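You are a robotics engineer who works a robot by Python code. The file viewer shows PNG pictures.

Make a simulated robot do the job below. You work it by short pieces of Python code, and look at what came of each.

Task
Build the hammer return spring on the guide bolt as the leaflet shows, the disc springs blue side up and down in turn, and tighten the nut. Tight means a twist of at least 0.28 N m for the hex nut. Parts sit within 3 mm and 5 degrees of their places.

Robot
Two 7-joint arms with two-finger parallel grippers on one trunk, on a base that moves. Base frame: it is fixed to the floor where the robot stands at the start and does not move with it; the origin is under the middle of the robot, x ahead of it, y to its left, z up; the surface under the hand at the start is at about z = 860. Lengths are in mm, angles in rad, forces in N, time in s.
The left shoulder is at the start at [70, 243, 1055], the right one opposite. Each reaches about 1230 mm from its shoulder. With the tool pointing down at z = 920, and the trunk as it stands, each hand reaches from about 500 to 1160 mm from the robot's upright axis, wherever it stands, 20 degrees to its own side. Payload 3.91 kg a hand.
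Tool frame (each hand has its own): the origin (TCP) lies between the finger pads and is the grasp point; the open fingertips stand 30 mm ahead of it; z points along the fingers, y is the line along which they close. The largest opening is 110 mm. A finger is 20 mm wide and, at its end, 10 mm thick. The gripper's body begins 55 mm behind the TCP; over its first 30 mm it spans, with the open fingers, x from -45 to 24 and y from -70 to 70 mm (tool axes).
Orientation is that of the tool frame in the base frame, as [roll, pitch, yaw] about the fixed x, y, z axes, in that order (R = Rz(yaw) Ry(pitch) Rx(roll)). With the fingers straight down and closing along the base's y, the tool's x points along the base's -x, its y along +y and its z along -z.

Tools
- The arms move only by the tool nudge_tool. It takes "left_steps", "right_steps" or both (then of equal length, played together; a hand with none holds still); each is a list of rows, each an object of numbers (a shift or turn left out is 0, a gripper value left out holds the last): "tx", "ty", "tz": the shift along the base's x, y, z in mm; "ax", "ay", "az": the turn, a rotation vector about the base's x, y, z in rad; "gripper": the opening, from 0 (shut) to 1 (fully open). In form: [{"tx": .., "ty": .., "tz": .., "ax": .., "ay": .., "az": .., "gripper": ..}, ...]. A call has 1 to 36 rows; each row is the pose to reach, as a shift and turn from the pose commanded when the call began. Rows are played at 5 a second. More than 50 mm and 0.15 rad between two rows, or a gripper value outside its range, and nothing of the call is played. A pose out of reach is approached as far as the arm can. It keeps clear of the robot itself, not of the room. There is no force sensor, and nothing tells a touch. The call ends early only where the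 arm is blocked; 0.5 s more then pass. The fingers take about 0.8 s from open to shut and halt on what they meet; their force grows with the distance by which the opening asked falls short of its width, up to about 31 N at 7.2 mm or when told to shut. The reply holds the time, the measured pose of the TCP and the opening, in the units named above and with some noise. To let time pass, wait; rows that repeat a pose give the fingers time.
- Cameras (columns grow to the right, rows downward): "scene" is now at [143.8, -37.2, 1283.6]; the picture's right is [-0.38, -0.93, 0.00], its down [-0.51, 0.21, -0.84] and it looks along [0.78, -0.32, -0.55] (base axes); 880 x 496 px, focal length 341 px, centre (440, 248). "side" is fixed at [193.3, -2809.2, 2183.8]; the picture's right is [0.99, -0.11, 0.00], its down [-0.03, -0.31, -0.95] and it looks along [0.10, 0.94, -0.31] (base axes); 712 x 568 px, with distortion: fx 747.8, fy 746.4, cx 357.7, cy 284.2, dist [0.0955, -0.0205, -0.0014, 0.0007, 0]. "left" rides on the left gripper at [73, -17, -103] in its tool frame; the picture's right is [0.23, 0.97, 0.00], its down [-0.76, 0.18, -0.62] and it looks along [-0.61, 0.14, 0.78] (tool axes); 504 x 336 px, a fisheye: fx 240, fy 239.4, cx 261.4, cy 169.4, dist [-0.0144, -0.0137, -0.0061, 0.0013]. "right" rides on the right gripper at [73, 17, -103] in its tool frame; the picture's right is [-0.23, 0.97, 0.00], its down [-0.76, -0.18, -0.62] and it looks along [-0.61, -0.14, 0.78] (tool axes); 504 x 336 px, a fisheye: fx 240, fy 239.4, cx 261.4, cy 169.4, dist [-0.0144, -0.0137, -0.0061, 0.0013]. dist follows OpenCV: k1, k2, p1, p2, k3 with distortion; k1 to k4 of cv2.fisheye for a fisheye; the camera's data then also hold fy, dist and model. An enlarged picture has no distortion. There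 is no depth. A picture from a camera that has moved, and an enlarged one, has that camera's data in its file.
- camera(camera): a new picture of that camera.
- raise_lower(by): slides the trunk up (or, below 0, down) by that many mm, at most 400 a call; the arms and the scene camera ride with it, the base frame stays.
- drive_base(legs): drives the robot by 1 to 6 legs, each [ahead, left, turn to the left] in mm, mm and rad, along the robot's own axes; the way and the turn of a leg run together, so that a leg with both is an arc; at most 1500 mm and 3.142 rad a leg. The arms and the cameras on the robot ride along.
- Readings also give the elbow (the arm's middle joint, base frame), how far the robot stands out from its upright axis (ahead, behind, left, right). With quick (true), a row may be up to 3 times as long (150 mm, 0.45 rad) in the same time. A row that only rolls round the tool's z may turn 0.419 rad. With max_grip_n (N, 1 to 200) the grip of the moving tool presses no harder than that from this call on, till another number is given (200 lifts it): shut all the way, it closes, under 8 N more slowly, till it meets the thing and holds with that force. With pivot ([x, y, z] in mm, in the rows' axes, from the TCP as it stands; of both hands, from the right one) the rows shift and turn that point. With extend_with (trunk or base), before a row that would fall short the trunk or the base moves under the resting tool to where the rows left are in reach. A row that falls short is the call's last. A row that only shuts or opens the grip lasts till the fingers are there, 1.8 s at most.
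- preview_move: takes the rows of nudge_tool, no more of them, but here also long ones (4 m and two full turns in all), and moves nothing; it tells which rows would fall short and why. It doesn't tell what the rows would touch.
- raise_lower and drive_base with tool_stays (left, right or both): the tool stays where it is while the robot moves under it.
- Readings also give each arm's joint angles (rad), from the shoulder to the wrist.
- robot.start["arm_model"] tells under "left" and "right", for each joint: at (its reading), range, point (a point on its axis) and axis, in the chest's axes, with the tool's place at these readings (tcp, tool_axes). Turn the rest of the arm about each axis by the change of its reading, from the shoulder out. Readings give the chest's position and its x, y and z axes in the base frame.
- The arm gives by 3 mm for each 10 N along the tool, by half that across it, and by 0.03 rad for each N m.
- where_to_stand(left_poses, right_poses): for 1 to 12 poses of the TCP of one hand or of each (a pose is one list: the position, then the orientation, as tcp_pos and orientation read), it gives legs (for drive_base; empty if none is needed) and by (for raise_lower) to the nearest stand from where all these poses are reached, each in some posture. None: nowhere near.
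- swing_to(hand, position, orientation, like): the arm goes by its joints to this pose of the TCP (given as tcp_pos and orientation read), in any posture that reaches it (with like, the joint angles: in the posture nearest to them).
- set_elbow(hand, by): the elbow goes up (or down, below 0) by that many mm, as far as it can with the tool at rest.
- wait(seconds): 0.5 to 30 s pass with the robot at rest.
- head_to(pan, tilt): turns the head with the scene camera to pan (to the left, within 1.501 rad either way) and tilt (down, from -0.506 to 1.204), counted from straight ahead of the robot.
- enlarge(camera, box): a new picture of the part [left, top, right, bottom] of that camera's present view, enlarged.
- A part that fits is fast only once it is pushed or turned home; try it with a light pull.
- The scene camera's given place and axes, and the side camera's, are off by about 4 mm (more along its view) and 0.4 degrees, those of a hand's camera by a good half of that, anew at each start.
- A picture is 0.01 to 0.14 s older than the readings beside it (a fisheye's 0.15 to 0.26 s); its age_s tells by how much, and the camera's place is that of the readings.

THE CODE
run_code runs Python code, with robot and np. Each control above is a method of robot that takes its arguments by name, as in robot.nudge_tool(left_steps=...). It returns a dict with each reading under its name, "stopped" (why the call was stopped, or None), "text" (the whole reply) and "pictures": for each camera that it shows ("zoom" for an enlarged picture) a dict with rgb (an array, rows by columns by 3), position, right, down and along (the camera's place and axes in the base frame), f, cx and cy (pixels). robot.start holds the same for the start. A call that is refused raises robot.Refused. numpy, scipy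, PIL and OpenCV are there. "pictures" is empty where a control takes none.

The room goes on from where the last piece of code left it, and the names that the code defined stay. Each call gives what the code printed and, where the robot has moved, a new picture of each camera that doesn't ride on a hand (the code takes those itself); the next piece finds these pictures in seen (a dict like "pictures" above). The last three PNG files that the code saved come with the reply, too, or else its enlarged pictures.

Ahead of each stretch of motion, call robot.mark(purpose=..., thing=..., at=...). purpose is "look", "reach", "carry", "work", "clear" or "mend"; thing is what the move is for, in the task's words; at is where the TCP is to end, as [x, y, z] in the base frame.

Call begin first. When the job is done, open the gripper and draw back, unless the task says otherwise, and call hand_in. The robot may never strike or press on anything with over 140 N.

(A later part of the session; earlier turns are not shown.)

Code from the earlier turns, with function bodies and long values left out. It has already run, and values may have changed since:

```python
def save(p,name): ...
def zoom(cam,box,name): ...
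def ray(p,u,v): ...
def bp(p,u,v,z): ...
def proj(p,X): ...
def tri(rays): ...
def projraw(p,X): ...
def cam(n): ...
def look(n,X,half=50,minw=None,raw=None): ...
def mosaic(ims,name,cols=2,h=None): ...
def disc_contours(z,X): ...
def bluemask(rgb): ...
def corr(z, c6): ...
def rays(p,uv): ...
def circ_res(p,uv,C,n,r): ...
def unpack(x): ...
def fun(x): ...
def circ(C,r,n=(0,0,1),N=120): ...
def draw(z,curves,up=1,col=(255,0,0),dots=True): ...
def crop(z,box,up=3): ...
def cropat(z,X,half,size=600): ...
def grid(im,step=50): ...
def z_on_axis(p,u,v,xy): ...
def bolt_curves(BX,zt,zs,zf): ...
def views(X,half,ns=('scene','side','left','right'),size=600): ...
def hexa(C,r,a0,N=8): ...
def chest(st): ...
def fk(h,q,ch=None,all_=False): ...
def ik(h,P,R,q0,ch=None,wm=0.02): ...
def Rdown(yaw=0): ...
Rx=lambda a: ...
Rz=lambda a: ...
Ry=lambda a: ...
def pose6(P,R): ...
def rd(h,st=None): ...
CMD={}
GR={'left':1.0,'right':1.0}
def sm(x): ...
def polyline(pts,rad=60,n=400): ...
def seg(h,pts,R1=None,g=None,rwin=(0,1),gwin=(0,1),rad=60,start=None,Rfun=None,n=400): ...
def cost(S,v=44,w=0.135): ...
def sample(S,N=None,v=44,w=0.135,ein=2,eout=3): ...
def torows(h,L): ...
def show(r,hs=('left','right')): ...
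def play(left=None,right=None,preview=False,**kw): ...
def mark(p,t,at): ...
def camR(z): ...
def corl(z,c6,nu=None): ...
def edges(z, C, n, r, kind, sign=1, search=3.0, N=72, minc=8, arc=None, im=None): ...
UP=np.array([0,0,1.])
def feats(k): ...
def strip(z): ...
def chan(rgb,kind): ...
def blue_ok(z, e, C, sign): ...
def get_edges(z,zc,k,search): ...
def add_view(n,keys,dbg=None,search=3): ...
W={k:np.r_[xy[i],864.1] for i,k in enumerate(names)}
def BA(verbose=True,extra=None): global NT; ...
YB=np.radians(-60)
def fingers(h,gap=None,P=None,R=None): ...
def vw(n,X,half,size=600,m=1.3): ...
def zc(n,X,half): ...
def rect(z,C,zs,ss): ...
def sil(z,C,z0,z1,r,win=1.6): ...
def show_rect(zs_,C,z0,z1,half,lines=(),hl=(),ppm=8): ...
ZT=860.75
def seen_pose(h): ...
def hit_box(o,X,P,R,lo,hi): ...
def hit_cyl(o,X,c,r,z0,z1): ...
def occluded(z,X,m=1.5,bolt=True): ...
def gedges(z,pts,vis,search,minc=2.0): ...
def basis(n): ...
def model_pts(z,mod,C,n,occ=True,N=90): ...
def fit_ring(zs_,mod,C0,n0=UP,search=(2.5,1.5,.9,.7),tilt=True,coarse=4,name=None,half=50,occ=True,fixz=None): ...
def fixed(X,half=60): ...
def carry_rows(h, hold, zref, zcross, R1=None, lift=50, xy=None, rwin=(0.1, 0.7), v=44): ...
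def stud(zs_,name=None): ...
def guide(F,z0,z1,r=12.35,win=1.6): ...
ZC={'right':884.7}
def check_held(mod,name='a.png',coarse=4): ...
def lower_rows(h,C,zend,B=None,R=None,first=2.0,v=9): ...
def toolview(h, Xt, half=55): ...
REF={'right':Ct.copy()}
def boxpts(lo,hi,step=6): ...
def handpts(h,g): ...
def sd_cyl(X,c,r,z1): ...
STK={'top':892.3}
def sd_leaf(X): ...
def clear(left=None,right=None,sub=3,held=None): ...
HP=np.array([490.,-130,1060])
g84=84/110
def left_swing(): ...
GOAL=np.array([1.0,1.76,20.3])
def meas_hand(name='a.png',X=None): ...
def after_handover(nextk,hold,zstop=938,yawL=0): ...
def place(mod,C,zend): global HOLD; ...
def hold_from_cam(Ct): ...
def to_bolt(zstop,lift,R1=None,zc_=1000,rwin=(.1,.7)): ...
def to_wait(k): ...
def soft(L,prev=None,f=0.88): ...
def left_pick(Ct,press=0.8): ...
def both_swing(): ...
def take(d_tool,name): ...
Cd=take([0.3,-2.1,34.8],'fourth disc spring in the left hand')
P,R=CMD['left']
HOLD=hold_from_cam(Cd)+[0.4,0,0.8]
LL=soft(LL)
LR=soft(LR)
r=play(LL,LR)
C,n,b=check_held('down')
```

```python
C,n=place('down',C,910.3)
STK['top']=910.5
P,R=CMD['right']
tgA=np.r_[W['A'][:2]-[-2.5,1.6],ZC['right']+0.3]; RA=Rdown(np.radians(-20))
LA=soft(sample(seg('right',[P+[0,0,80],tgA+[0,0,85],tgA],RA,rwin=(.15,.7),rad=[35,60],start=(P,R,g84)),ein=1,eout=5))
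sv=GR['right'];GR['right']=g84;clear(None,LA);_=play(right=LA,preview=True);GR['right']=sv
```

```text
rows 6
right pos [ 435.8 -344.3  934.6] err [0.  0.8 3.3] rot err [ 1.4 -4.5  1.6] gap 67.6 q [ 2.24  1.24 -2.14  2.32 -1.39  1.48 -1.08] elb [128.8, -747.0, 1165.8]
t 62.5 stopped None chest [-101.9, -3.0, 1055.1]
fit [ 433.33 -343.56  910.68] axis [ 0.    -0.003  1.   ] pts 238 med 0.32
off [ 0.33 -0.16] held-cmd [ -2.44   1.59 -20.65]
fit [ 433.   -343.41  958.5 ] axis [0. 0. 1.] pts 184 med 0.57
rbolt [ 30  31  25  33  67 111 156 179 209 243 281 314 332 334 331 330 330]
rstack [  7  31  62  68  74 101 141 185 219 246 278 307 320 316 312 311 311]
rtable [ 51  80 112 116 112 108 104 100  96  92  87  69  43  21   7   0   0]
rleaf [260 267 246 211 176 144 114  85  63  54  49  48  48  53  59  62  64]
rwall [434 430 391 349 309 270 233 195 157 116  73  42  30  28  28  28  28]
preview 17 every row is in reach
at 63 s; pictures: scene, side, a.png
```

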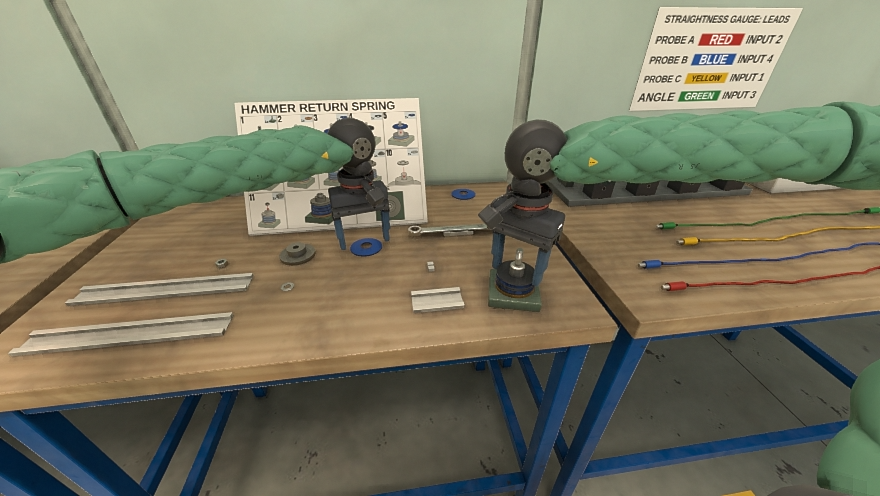

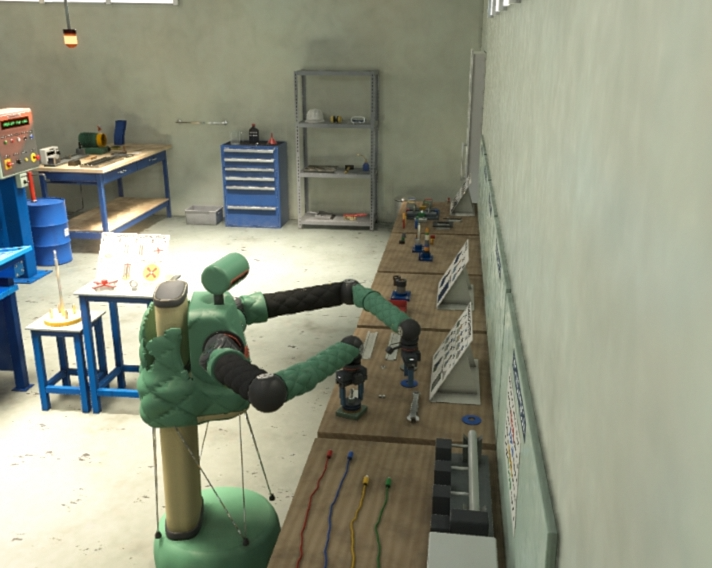

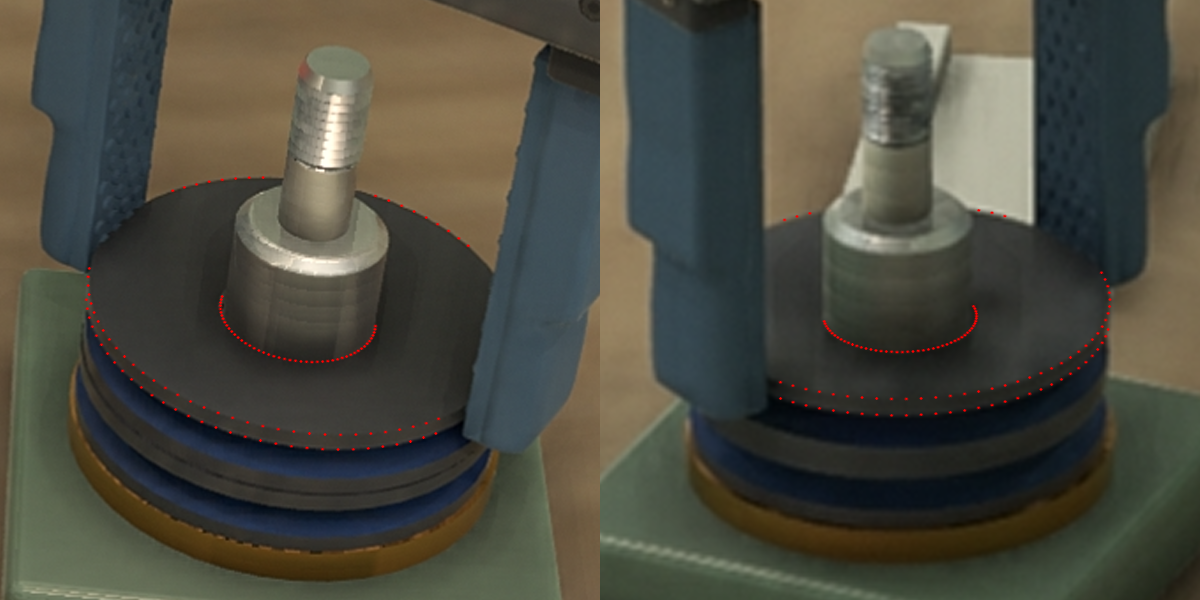

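```python
P,R=CMD['right']; mark('clear','fourth disc spring',P)
r=play(right=[(P,R,g84)])
mark('reach','fifth disc spring (blue side up)',tgA)
r=play(right=LA)
Ct,nt=fit_ring([toolview('right',[0,0,23])],[(35,0,'all'),(12.75,3,'all')],[1,1.8,23.4],n0=-UP,occ=False)
mosaic([vw(n_,W['A']+[0,0,5],55,600) for n_ in('scene','side','right')],'a.png',cols=3)
```

```text
rows 1
right pos [ 434.9 -344.7  934.3] err [-0.9  0.4  3. ] rot err [ 3.2 -3.5  1.6] gap 83.5 q [ 2.24  1.24 -2.14  2.32 -1.38  1.48 -1.08] elb [128.8, -747.0, 1165.8]
t 63.4 stopped None chest [-101.8, -3.1, 1055.1]
rows 17
right pos [ 862.1 -443.   890.1] err [ 0.4 -0.1  2.8] rot err [ 0.9  0.7 -3.5] gap 83.5 q [ 1.85  0.73 -2.03  1.15 -1.27  1.41 -2.44] elb [371.2, -577.2, 1159.8]
t 67.0 stopped None chest [-99.3, -3.9, 1056.8]
fit [ 2.29  1.07 27.11] axis [-0.     0.001 -1.   ] pts 184 med 0.14
at 67 s; pictures: scene, side, a.png
```

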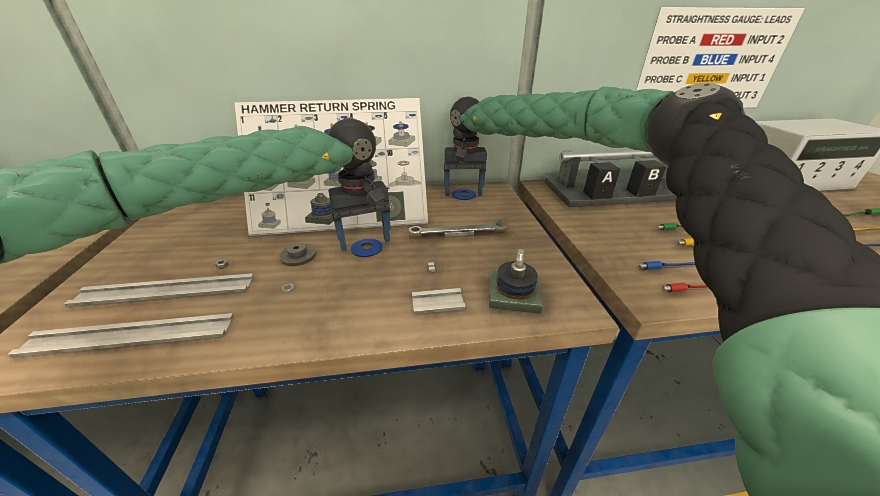

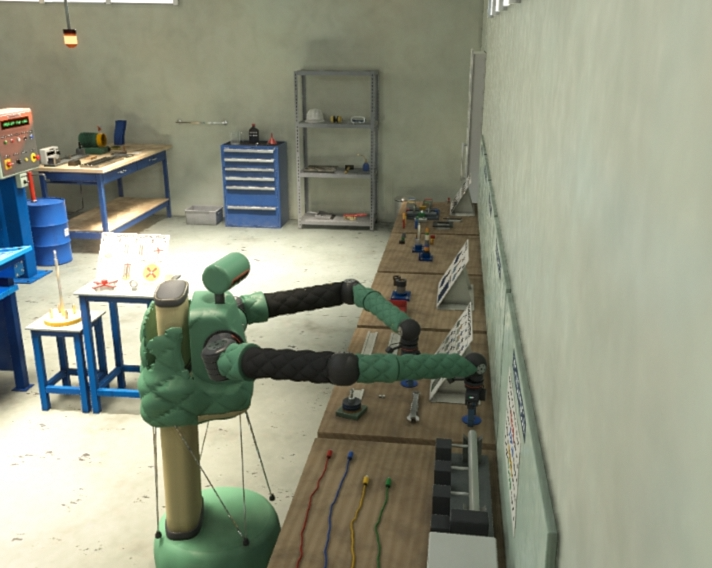

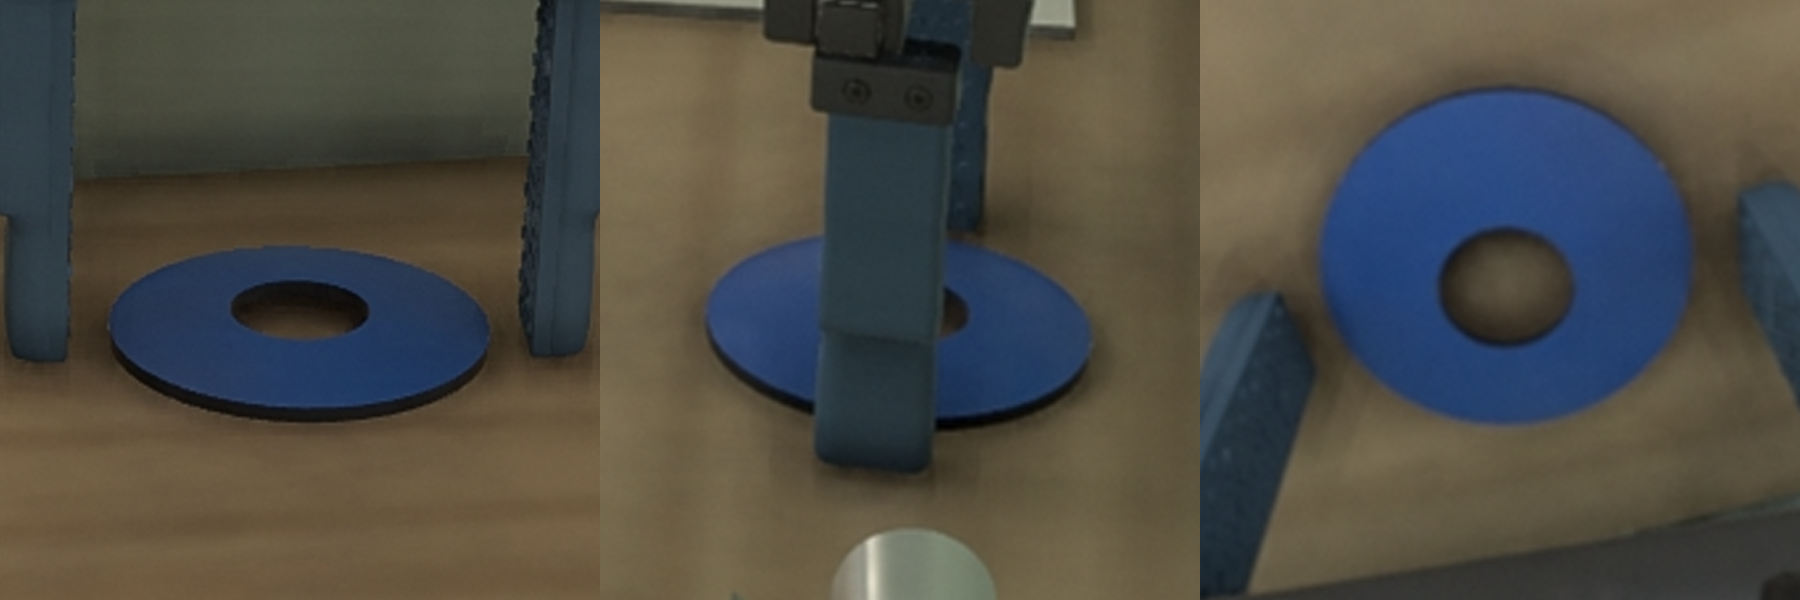

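```python
V=[vw(n_,W['A']+[0,0,5],55,600) for n_ in('scene','side')]
X,e=tri([ray(V[0],583,353),ray(V[1],218,462)]);print(X,e)
P,R=CMD['right']
for dz in(0,3.5):
    Pp=np.r_[W['A'][:2],ZT+30+dz]-R@[0.4,-0.7,0]
    im=[draw(v,fingers('right',84.5,Pp,R)) for v in V]; mosaic(im,'a.png' if dz==0 else 'b.png')
```

```text
[ 832.9487 -486.3281  861.6853] [np.float64(0.004170748786788741), np.float64(0.004170748786820825)]
at 67 s; pictures: a.png, b.png
```

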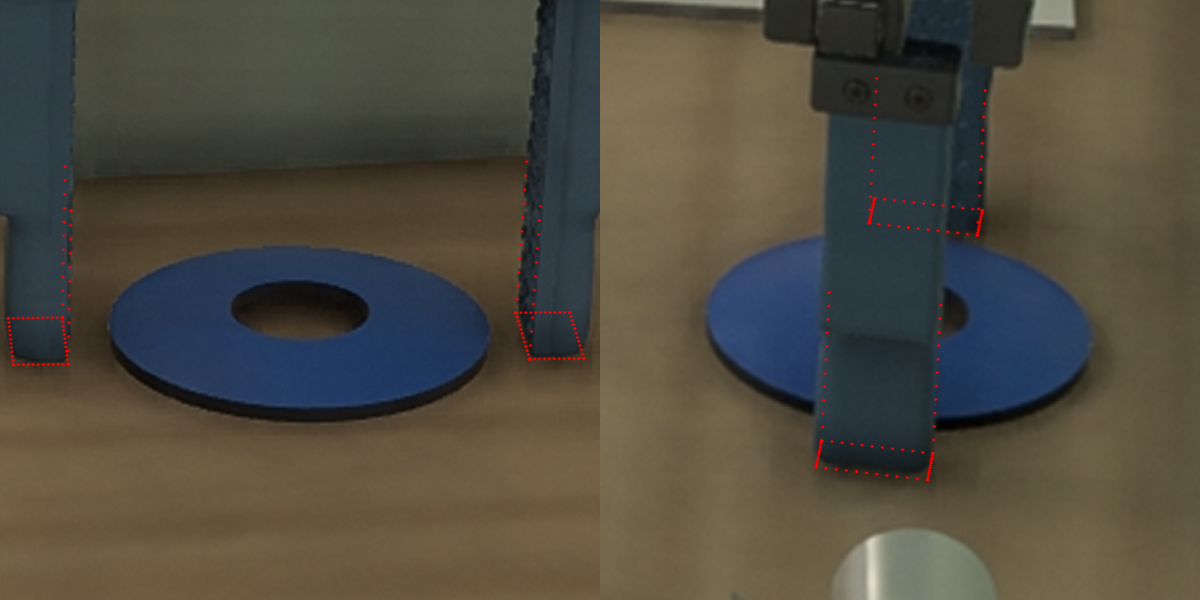

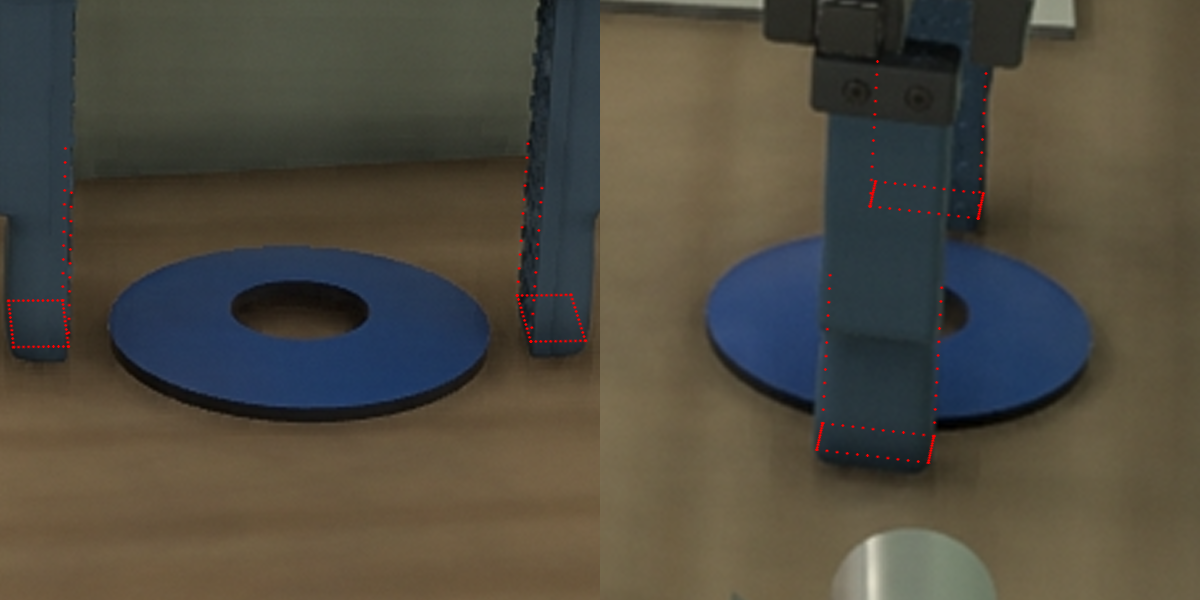

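```python
P,R=CMD['right']; P=P-[0,0,0.6]
r=play(right=[(P,R,g84),(P,R,61/110)])
assert 66<r['right_finger_gap']<71
Ct,nt=fit_ring([toolview('right',[0,0,23])],[(35,0,'all'),(12.75,3,'all')],[1,1.8,23.4],n0=-UP,occ=False)
HOLD=hold_from_cam(Ct); print(HOLD)
L=soft(to_bolt(934,np.array([-6,2,55.]),Rdown(YB),rwin=(.25,.75))); clear(None,L,held=['right'])
```

```text
rows 2
right pos [ 863.2 -443.4  890.1] err [ 1.5 -0.5  3.4] rot err [ 0.1  2.1 -5.5] gap 68.6 q [ 1.85  0.72 -2.03  1.14 -1.27  1.41 -2.44] elb [371.4, -576.0, 1157.8]
t 67.6 stopped None chest [-99.8, -3.7, 1056.9]
fit [ 1.9   1.51 23.67] axis [ 0.001  0.    -1.   ] pts 184 med 0.13
[ -3.2176   1.9748 -24.5708]
rbolt [330 329 303 269 236 207 184 160 124  88  57  40  38  27  24  21  18  18]
rstack [311 312 293 263 236 214 178 144 115  93  85  84  84  61  41  28  22  21]
rtable [  3  21  46  65  74  83  92 101 110 118 127 134 133 111  91  77  72  71]
rleaf [ 59  50  47  48  53  62  81 108 140 174 207 240 271 288 280 274 272 271]
rwall [ 29  32  47  81 119 154 187 219 253 288 324 362 400 425 433 433 433 433]
at 68 s; pictures: scene, side, 423_zoom.png
```

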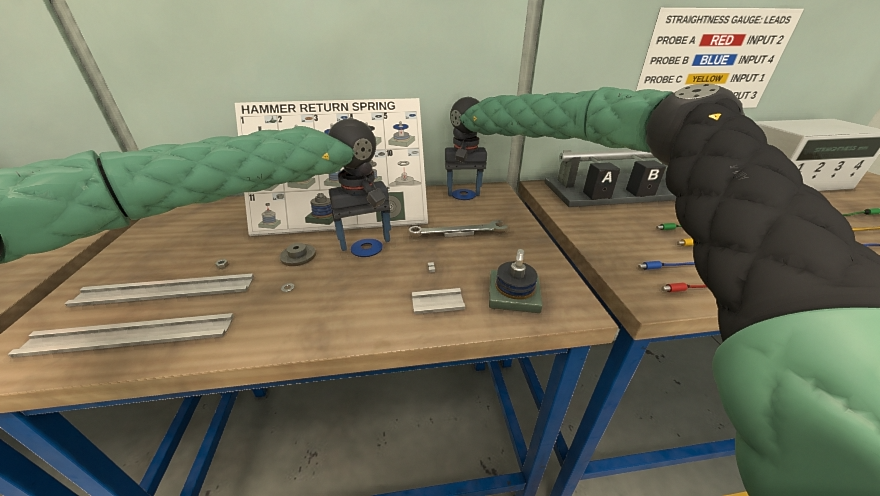

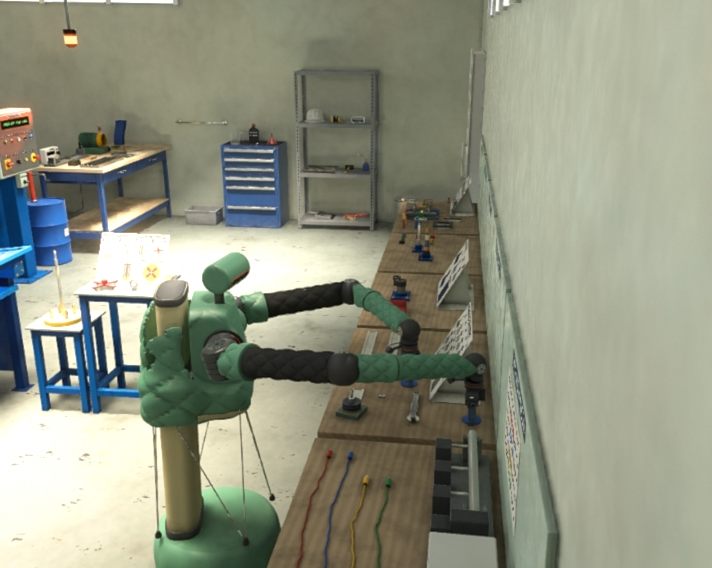

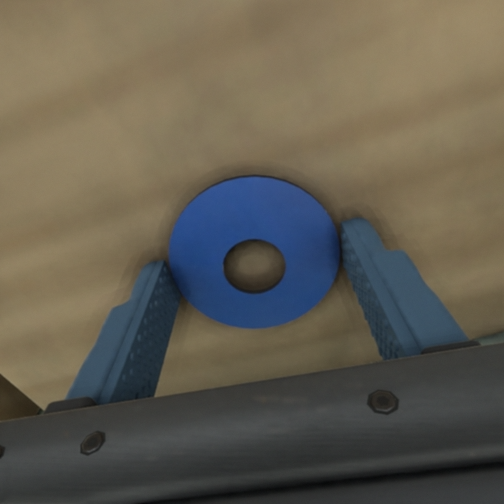

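```python
mark('carry','fifth disc spring (blue side up)',np.r_[W['bolt'][:2],913.8]-HOLD)
r=play(right=L)
C,n,b=check_held('up')
```

```text
rows 18
right pos [ 436.4 -345.1  960.7] err [0.2 0.3 2.1] rot err [3.4 0.1 2.6] gap 68.3 q [ 2.28  1.24 -2.13  2.31 -1.33  1.52 -1.09] elb [127.4, -742.1, 1177.1]
t 71.6 stopped None chest [-103.0, -4.2, 1053.9]
fit [ 432.87 -343.8   934.58] axis [ 0.002 -0.001  1.   ] pts 306 med 0.35
fit [ 433.04 -343.41  958.48] axis [ 0. -0.  1.] pts 184 med 0.45
off axis [-0.13 -0.4 ] stud [ 0.04 -0.01 -0.12] held-cmd [ -3.34   1.58 -23.99]
at 72 s; pictures: scene, side, a.png
```

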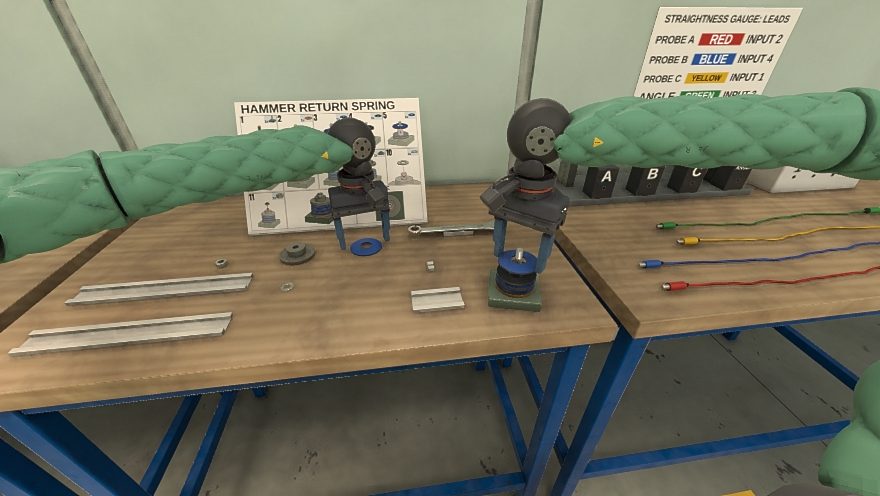

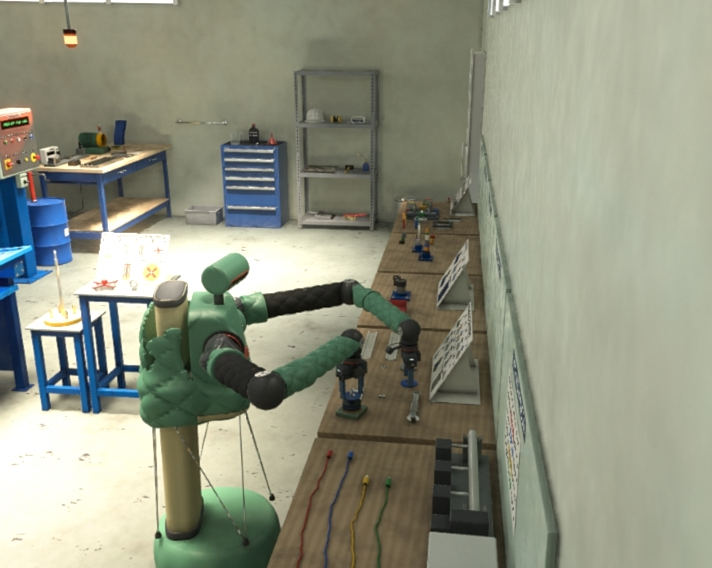

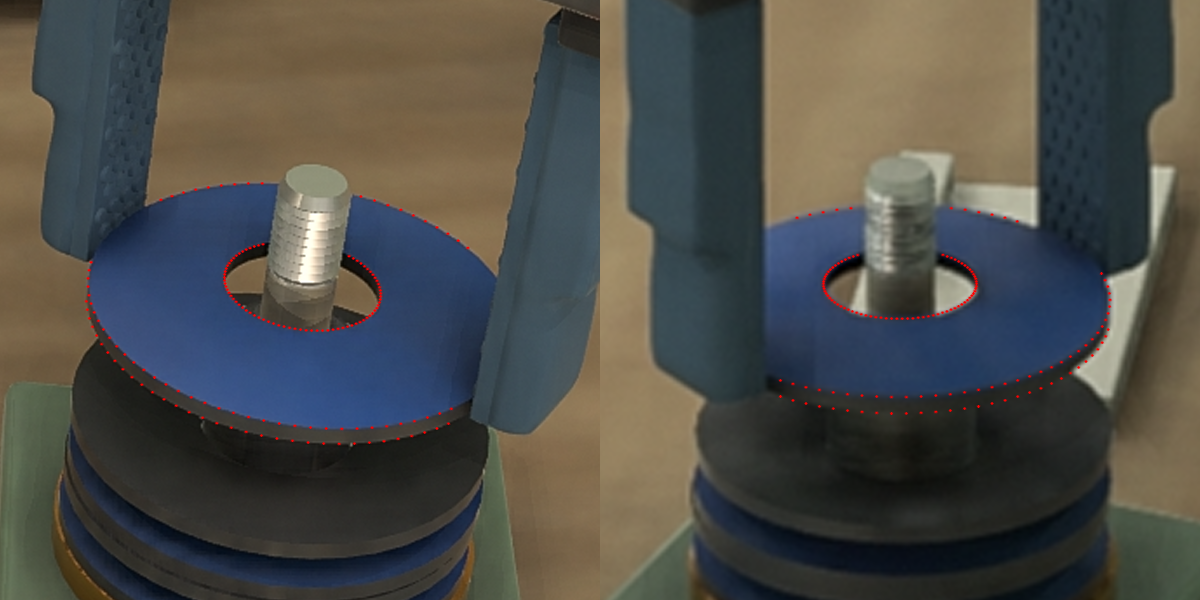

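```python
C,n=place('up',C,913.6)
STK['top']=916.6
Ct,nt=fit_ring([toolview('left',[0,0,40])],[(35,0,'all'),(12.75,3,'all')],[0,1,39.5],n0=-UP,occ=False); print(rd('left')[0],CMD['left'][0])
```

```text
rows 5
right pos [ 437.4 -344.5  939.8] err [1.  0.5 2.2] rot err [3.4 0.1 2.6] gap 68.3 q [ 2.25  1.24 -2.13  2.32 -1.37  1.49 -1.09] elb [131.0, -746.0, 1167.7]
t 73.1 stopped None chest [-103.0, -4.3, 1053.9]
fit [ 433.09 -342.94  913.97] axis [-0.001  0.014  1.   ] pts 231 med 0.58
off [0.09 0.46] held-cmd [ -3.28   2.06 -23.62]
fit [ 432.95 -343.41  958.5 ] axis [0. 0. 1.] pts 178 med 0.59
fit [-1.17  0.24 39.31] axis [ 0.002  0.001 -1.   ] pts 184 med 0.37
[ 686.8 -122.1  902.4] [ 688.6417 -122.7832  901.    ]
at 73 s; pictures: scene, side, a.png
```

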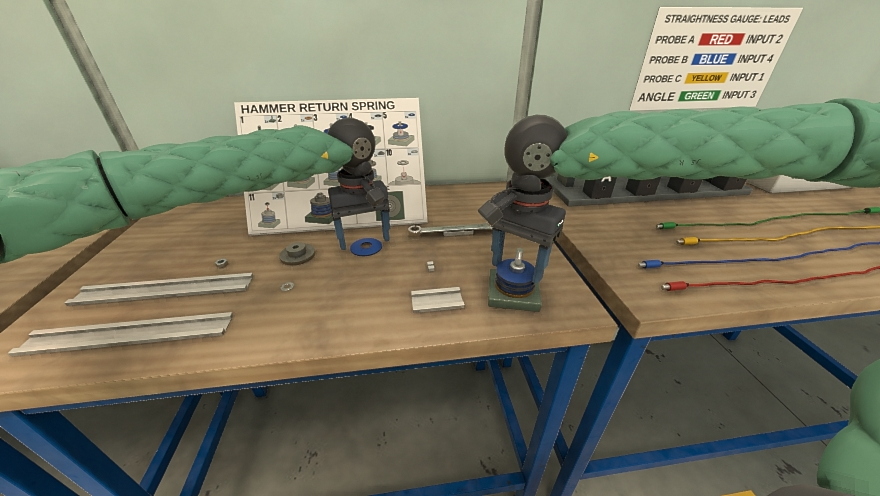

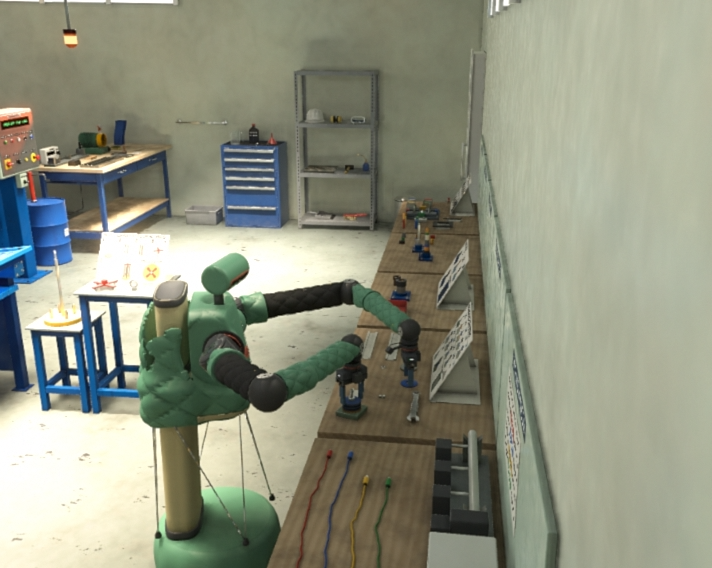

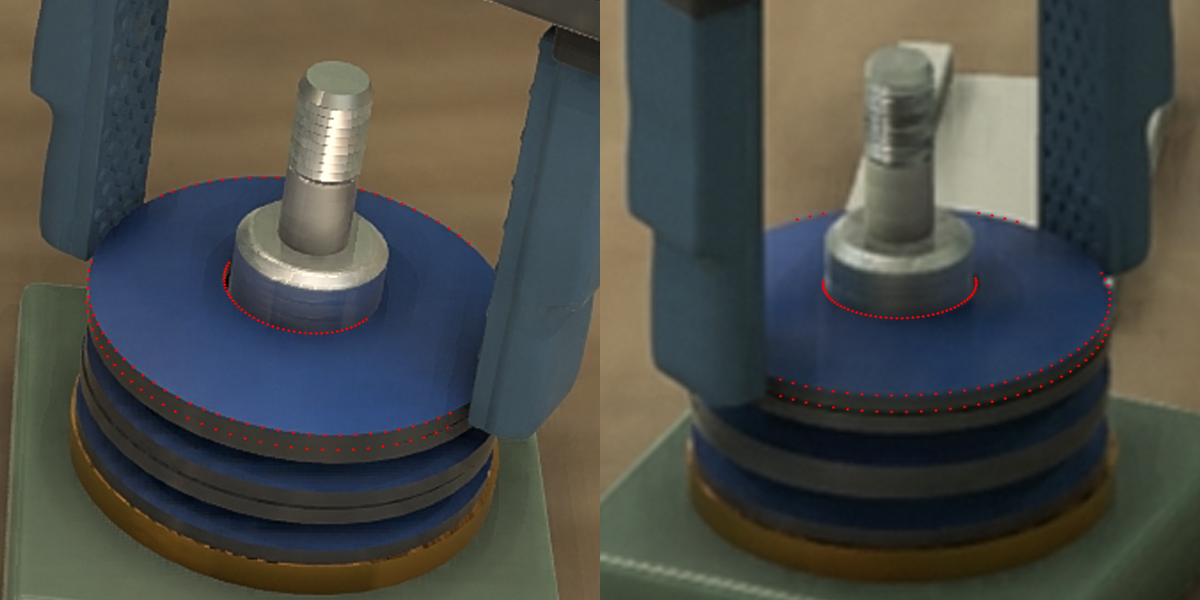

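```python
LL,tg=left_pick(Ct); print(tg)
P,R=CMD['right']
mark('reach','sixth disc spring (to be turned blue side down)',tg)
r=play(LL[:2],[(P,R,g84)]*2)
r=play(left=[(tg,CMD['left'][1],61/110)]); print(r['right_finger_gap'])
assert 66<r['left_finger_gap']<71
Cl,nl=fit_ring([toolview('left',[0,0,27])],[(35,0,'all'),(12.75,3,'all')],REF['left'],n0=-UP,occ=False)
WADJ=np.array([-1.5,0,0])
LL,LR=both_swing(); clear(LL,LR,held=['left'])
```

```text
[ 689.2886 -123.8731  888.4315]
rows 2
left pos [ 687.1 -122.6  891.3] err [-2.2  1.3  2.9] rot err [ 1.6 -1.   0.4] gap 83.8 q [ 1.65  0.26 -1.62  1.52 -1.5   1.54 -1.88] elb [490.7, 345.3, 1096.9]
right pos [ 436.5 -345.3  939.5] err [ 0.1 -0.3  1.9] rot err [3.2 2.5 2.6] gap 84.5 q [ 2.25  1.24 -2.13  2.32 -1.37  1.49 -1.09] elb [131.0, -746.0, 1167.7]
t 74.0 stopped None chest [-103.0, -4.2, 1054.0]
rows 1
left pos [ 686.9 -123.1  891.3] err [-2.4  0.8  2.9] rot err [ 0.6 -1.   0.4] gap 67.8 q [ 1.65  0.26 -1.62  1.52 -1.5   1.54 -1.88] elb [492.3, 342.5, 1096.2]
t 75.4 stopped None chest [-103.1, -4.3, 1054.0]
84.5
fit [-0.48  1.36 27.25] axis [ 0.003 -0.001 -1.   ] pts 184 med 0.42
ltable [  3  21  43  58  65  69  74  79  84  91  99 105 105 109 117 124 127]
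lleaf [ 52  57  75  99 119 137 155 172 188 205 223 240 255 271 281 283 283]
rbolt [29 30 33 34 37 44 53 65 78 73 69 68 67 62 57 57 57]
rstack [  6  19  44  61  71  79  84  90  98 108 109 105 104 102  99  99  99]
rtable [ 55  74  99 116 127 134 139 144 149 154 160 161 158 156 155 155 155]
hands [159 159 162 169 178 174 154 136 121 109 101  98  94  78  49  31  29]
at 75 s; pictures: scene, side, 442_zoom.png
```

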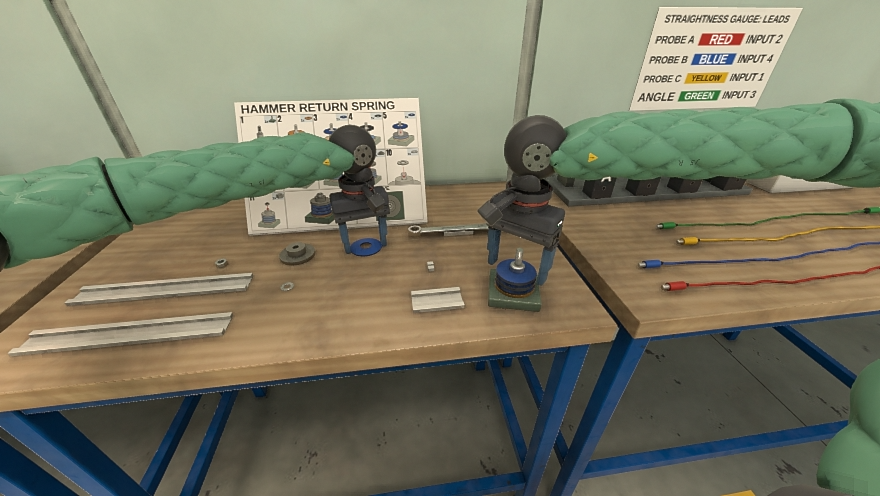

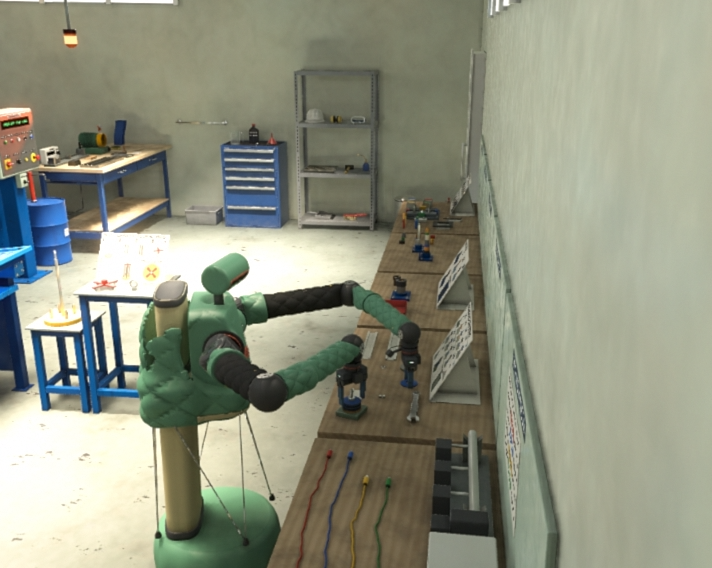

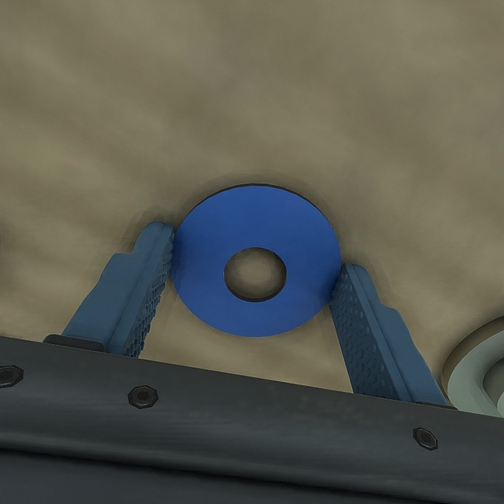

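```python
mark('carry','sixth disc spring, to the right hand to turn it over',LL[-1][0])
r=play(LL,LR)
Cl,nl=fit_ring([toolview('left',[0,0,27])],[(35,0,'all'),(12.75,3,'all')],REF['left'],n0=-UP,occ=False)
Cd,nd=meas_hand(X=np.array([1.5,2,55.]))
Pl,Rl=rd('left');Pr,Rr=rd('right'); print('by readings',Rr.T@(Pl+Rl@[0,0,30]-Pr))
```

```text
rows 17
left pos [ 490.6 -100.2 1060.2] err [-1.7  0.5  0.8] rot err [-2.8  1.   6.6] gap 67.8 q [ 1.14  0.65 -1.05  2.19 -1.35  0.41 -1.93] elb [371.5, 544.6, 883.4]
right pos [ 493.3 -189.2 1060.3] err [ 1.2 -0.2  2.8] rot err [-0.4  3.8 -2.2] gap 84.5 q [ 1.83  1.27 -1.84  2.19  0.12  0.66 -1.67] elb [149.4, -748.0, 1093.8]
t 79.1 stopped None chest [-103.0, -2.6, 1053.4]
fit [-0.29  1.34 27.17] axis [ 0.004  0.    -1.   ] pts 170 med 0.56
fit [ 1.18  0.16 58.22] axis [ 0.  0. -1.] pts 176 med 0.77
fit [ 1.11  0.17 58.43] axis [ 0.005  0.004 -1.   ] pts 176 med 0.69
by readings [-0.0032 -2.6321 58.9951]
at 79 s; pictures: scene, side, a.png
```

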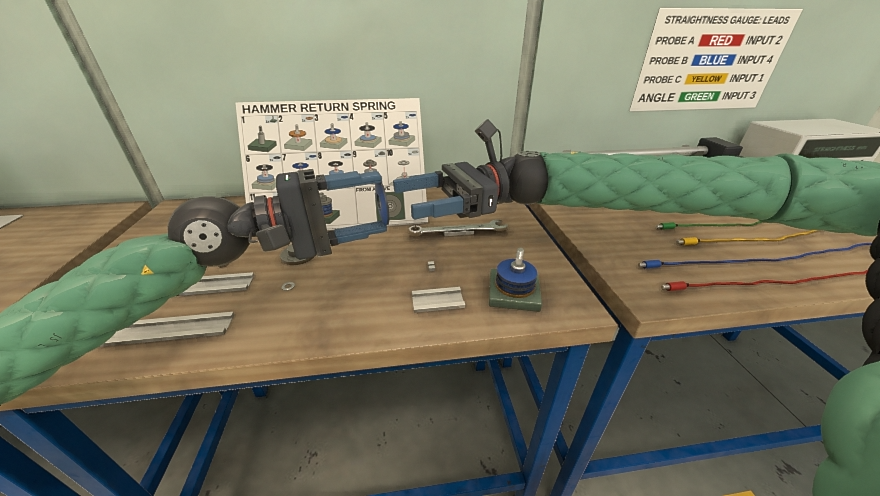

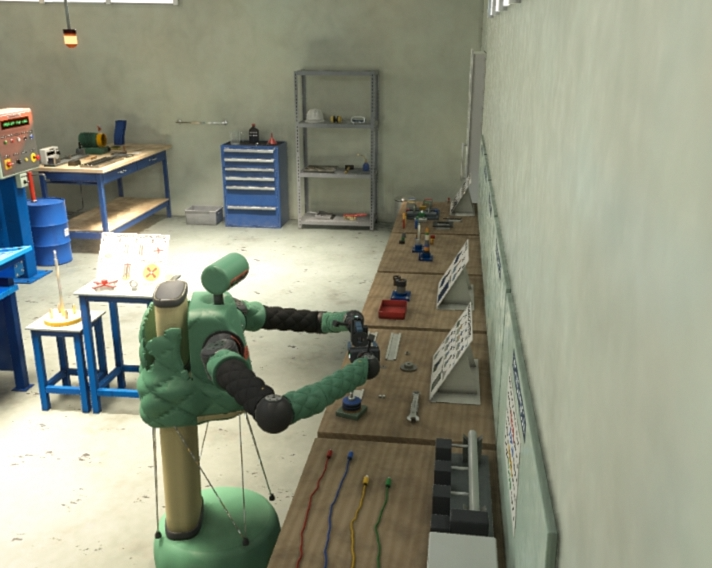

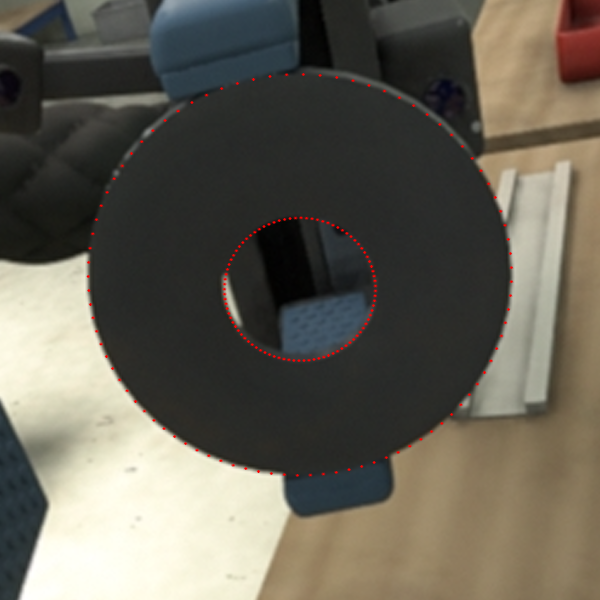

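```python
Cd=take([0.0,-1.7,35.9],'sixth disc spring in the left hand')
```

```text
rows 6
right pos [ 490.7 -153.2 1059.7] err [ 0.3 -0.1  2.2] rot err [0.5 3.8 2.8] gap 67.9 q [ 1.8   1.21 -1.82  2.21  0.15  0.59 -1.7 ] elb [178.1, -735.9, 1099.3]
t 81.5 stopped None chest [-103.2, -1.7, 1058.2]
left gap 67.7
fit [ 1.45  1.65 20.63] axis [ 0.  0. -1.] pts 169 med 0.88
fit [ 1.39  1.65 20.79] axis [ 0.004  0.003 -1.   ] pts 169 med 0.89
[ 0.3854 -0.1115  0.4928]
at 82 s; pictures: scene, side, a.png, b.png
```

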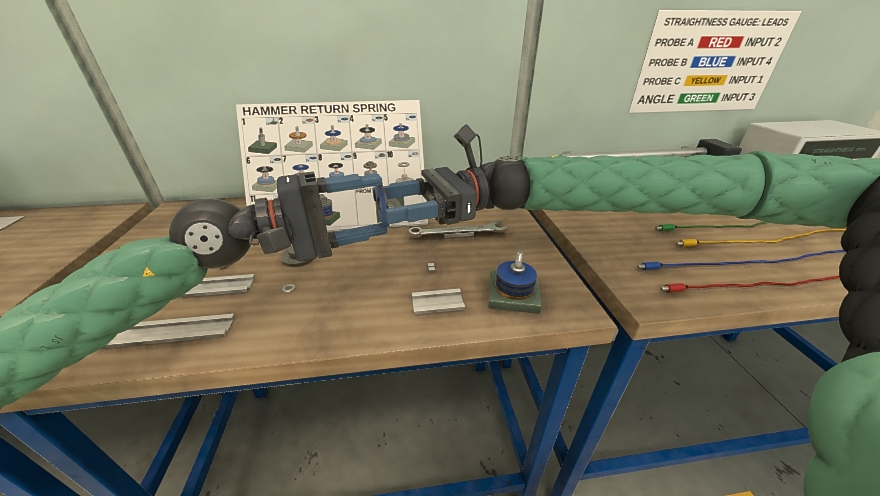

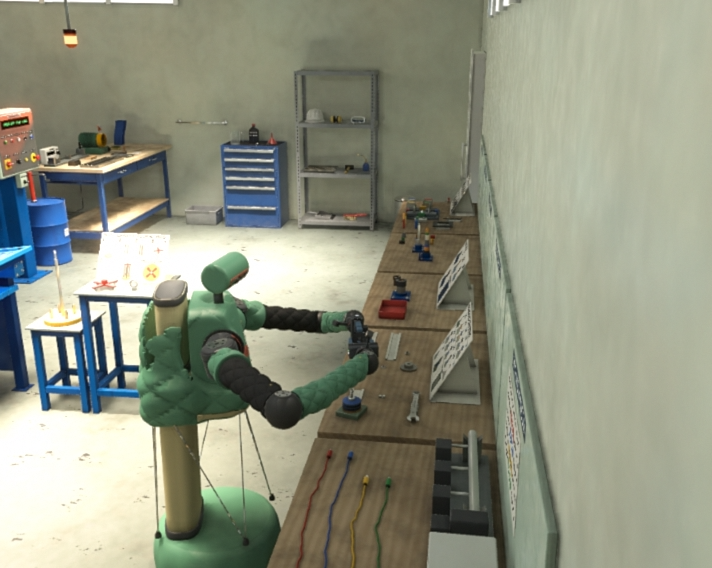

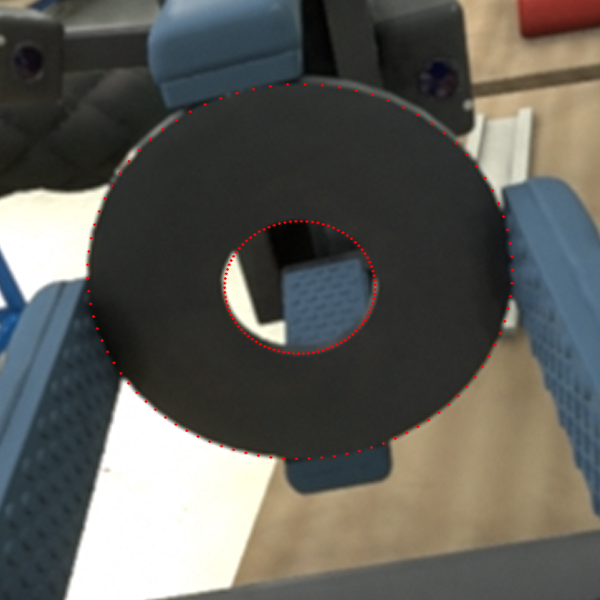

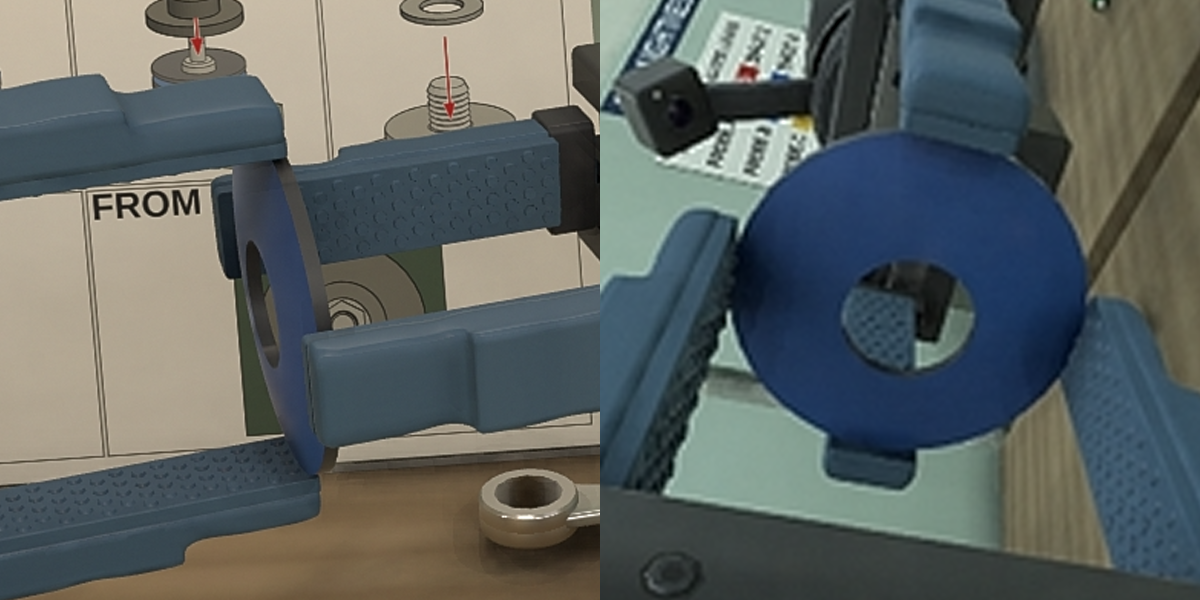

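```python
P,R=CMD['left']; mark('clear','sixth disc spring (now in the right hand)',P)
r=play(left=[(P,R,g84)]); print(r['right_finger_gap'])
HOLD=hold_from_cam(Cd)+[0.1,0.2,1.2]; print(HOLD)
_,LR=after_handover('C',HOLD); LR=soft(LR)
LL=soft(sample(seg('left',[P+[0,60,0],np.array([450,280,1010.])],Rdown(0),rwin=(.08,1),rad=50),N=len(LR)-1))
clear(LL,LR,held=['right']); _=play(LL,LR,preview=True)
```

```text
rows 1
left pos [ 490.6 -100.4 1060.3] err [-1.7  0.3  0.9] rot err [-1.8 -0.   1.6] gap 84.0 q [ 1.13  0.65 -1.05  2.19 -1.34  0.41 -1.94] elb [369.5, 545.0, 881.6]
t 82.3 stopped None chest [-103.2, -1.8, 1058.2]
67.9
[ -2.7393   1.7986 -20.4928]
rbolt [59 67 79 86 88 90 96 90 79 72 67 65 62 48 28 25 21 19 19]
rstack [100 106 114 117 121 124 115 109 105 105 105 107 103  84  56  36  22  16  15]
hands [  7  35  75 114 145 173 200 228 256 285 317 340 357 373 393 412 429 441 445]
preview 19 every row is in reach
at 82 s; pictures: scene, side
```

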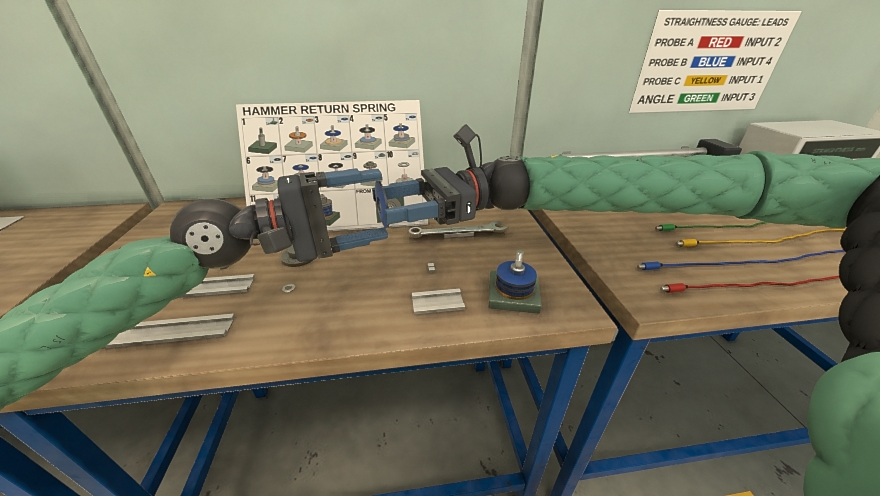

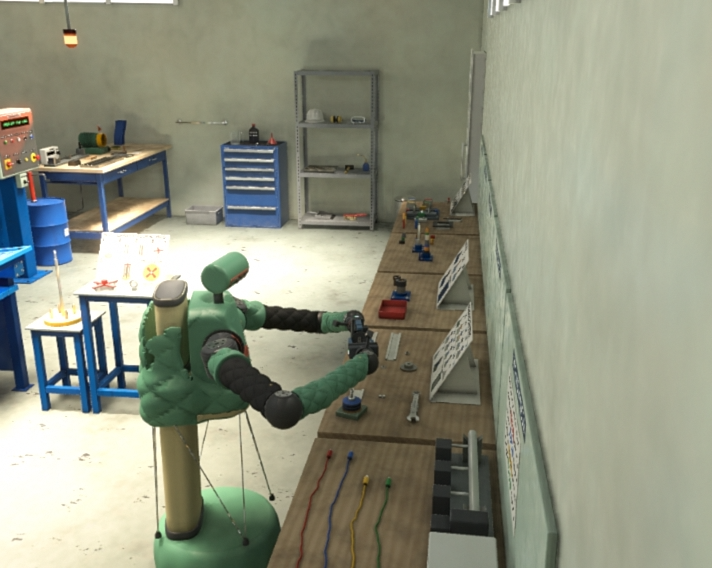

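```python
mark('carry','sixth disc spring (blue side down)',np.r_[W['bolt'][:2],922.6]-HOLD)
r=play(LL,LR)
C,n,b=check_held('down')
```

```text
rows 19
left pos [ 448.1  281.7 1011.7] err [-1.9  1.7  1.7] rot err [ 0.6 -5.  -0.6] gap 84.0 q [ 1.58  1.12 -1.23  2.28 -1.35  1.83 -1.96] elb [228.6, 712.4, 1071.3]
right pos [ 436.9 -342.7  960.8] err [1.2 2.5 2.3] rot err [ 2.5 -0.4 -4.4] gap 67.8 q [ 2.28  1.24 -2.13  2.31 -1.34  1.51 -1.09] elb [128.6, -743.6, 1174.9]
t 86.6 stopped None chest [-103.5, -1.6, 1054.9]
fit [ 433.45 -341.52  938.06] axis [0.006 0.    1.   ] pts 300 med 0.42
fit [ 432.97 -343.39  958.51] axis [ 0. -0.  1.] pts 183 med 0.43
off axis [0.45 1.88] stud [-0.03  0.01 -0.09] held-cmd [ -2.29   3.68 -20.43]
at 87 s; pictures: scene, side, a.png
```

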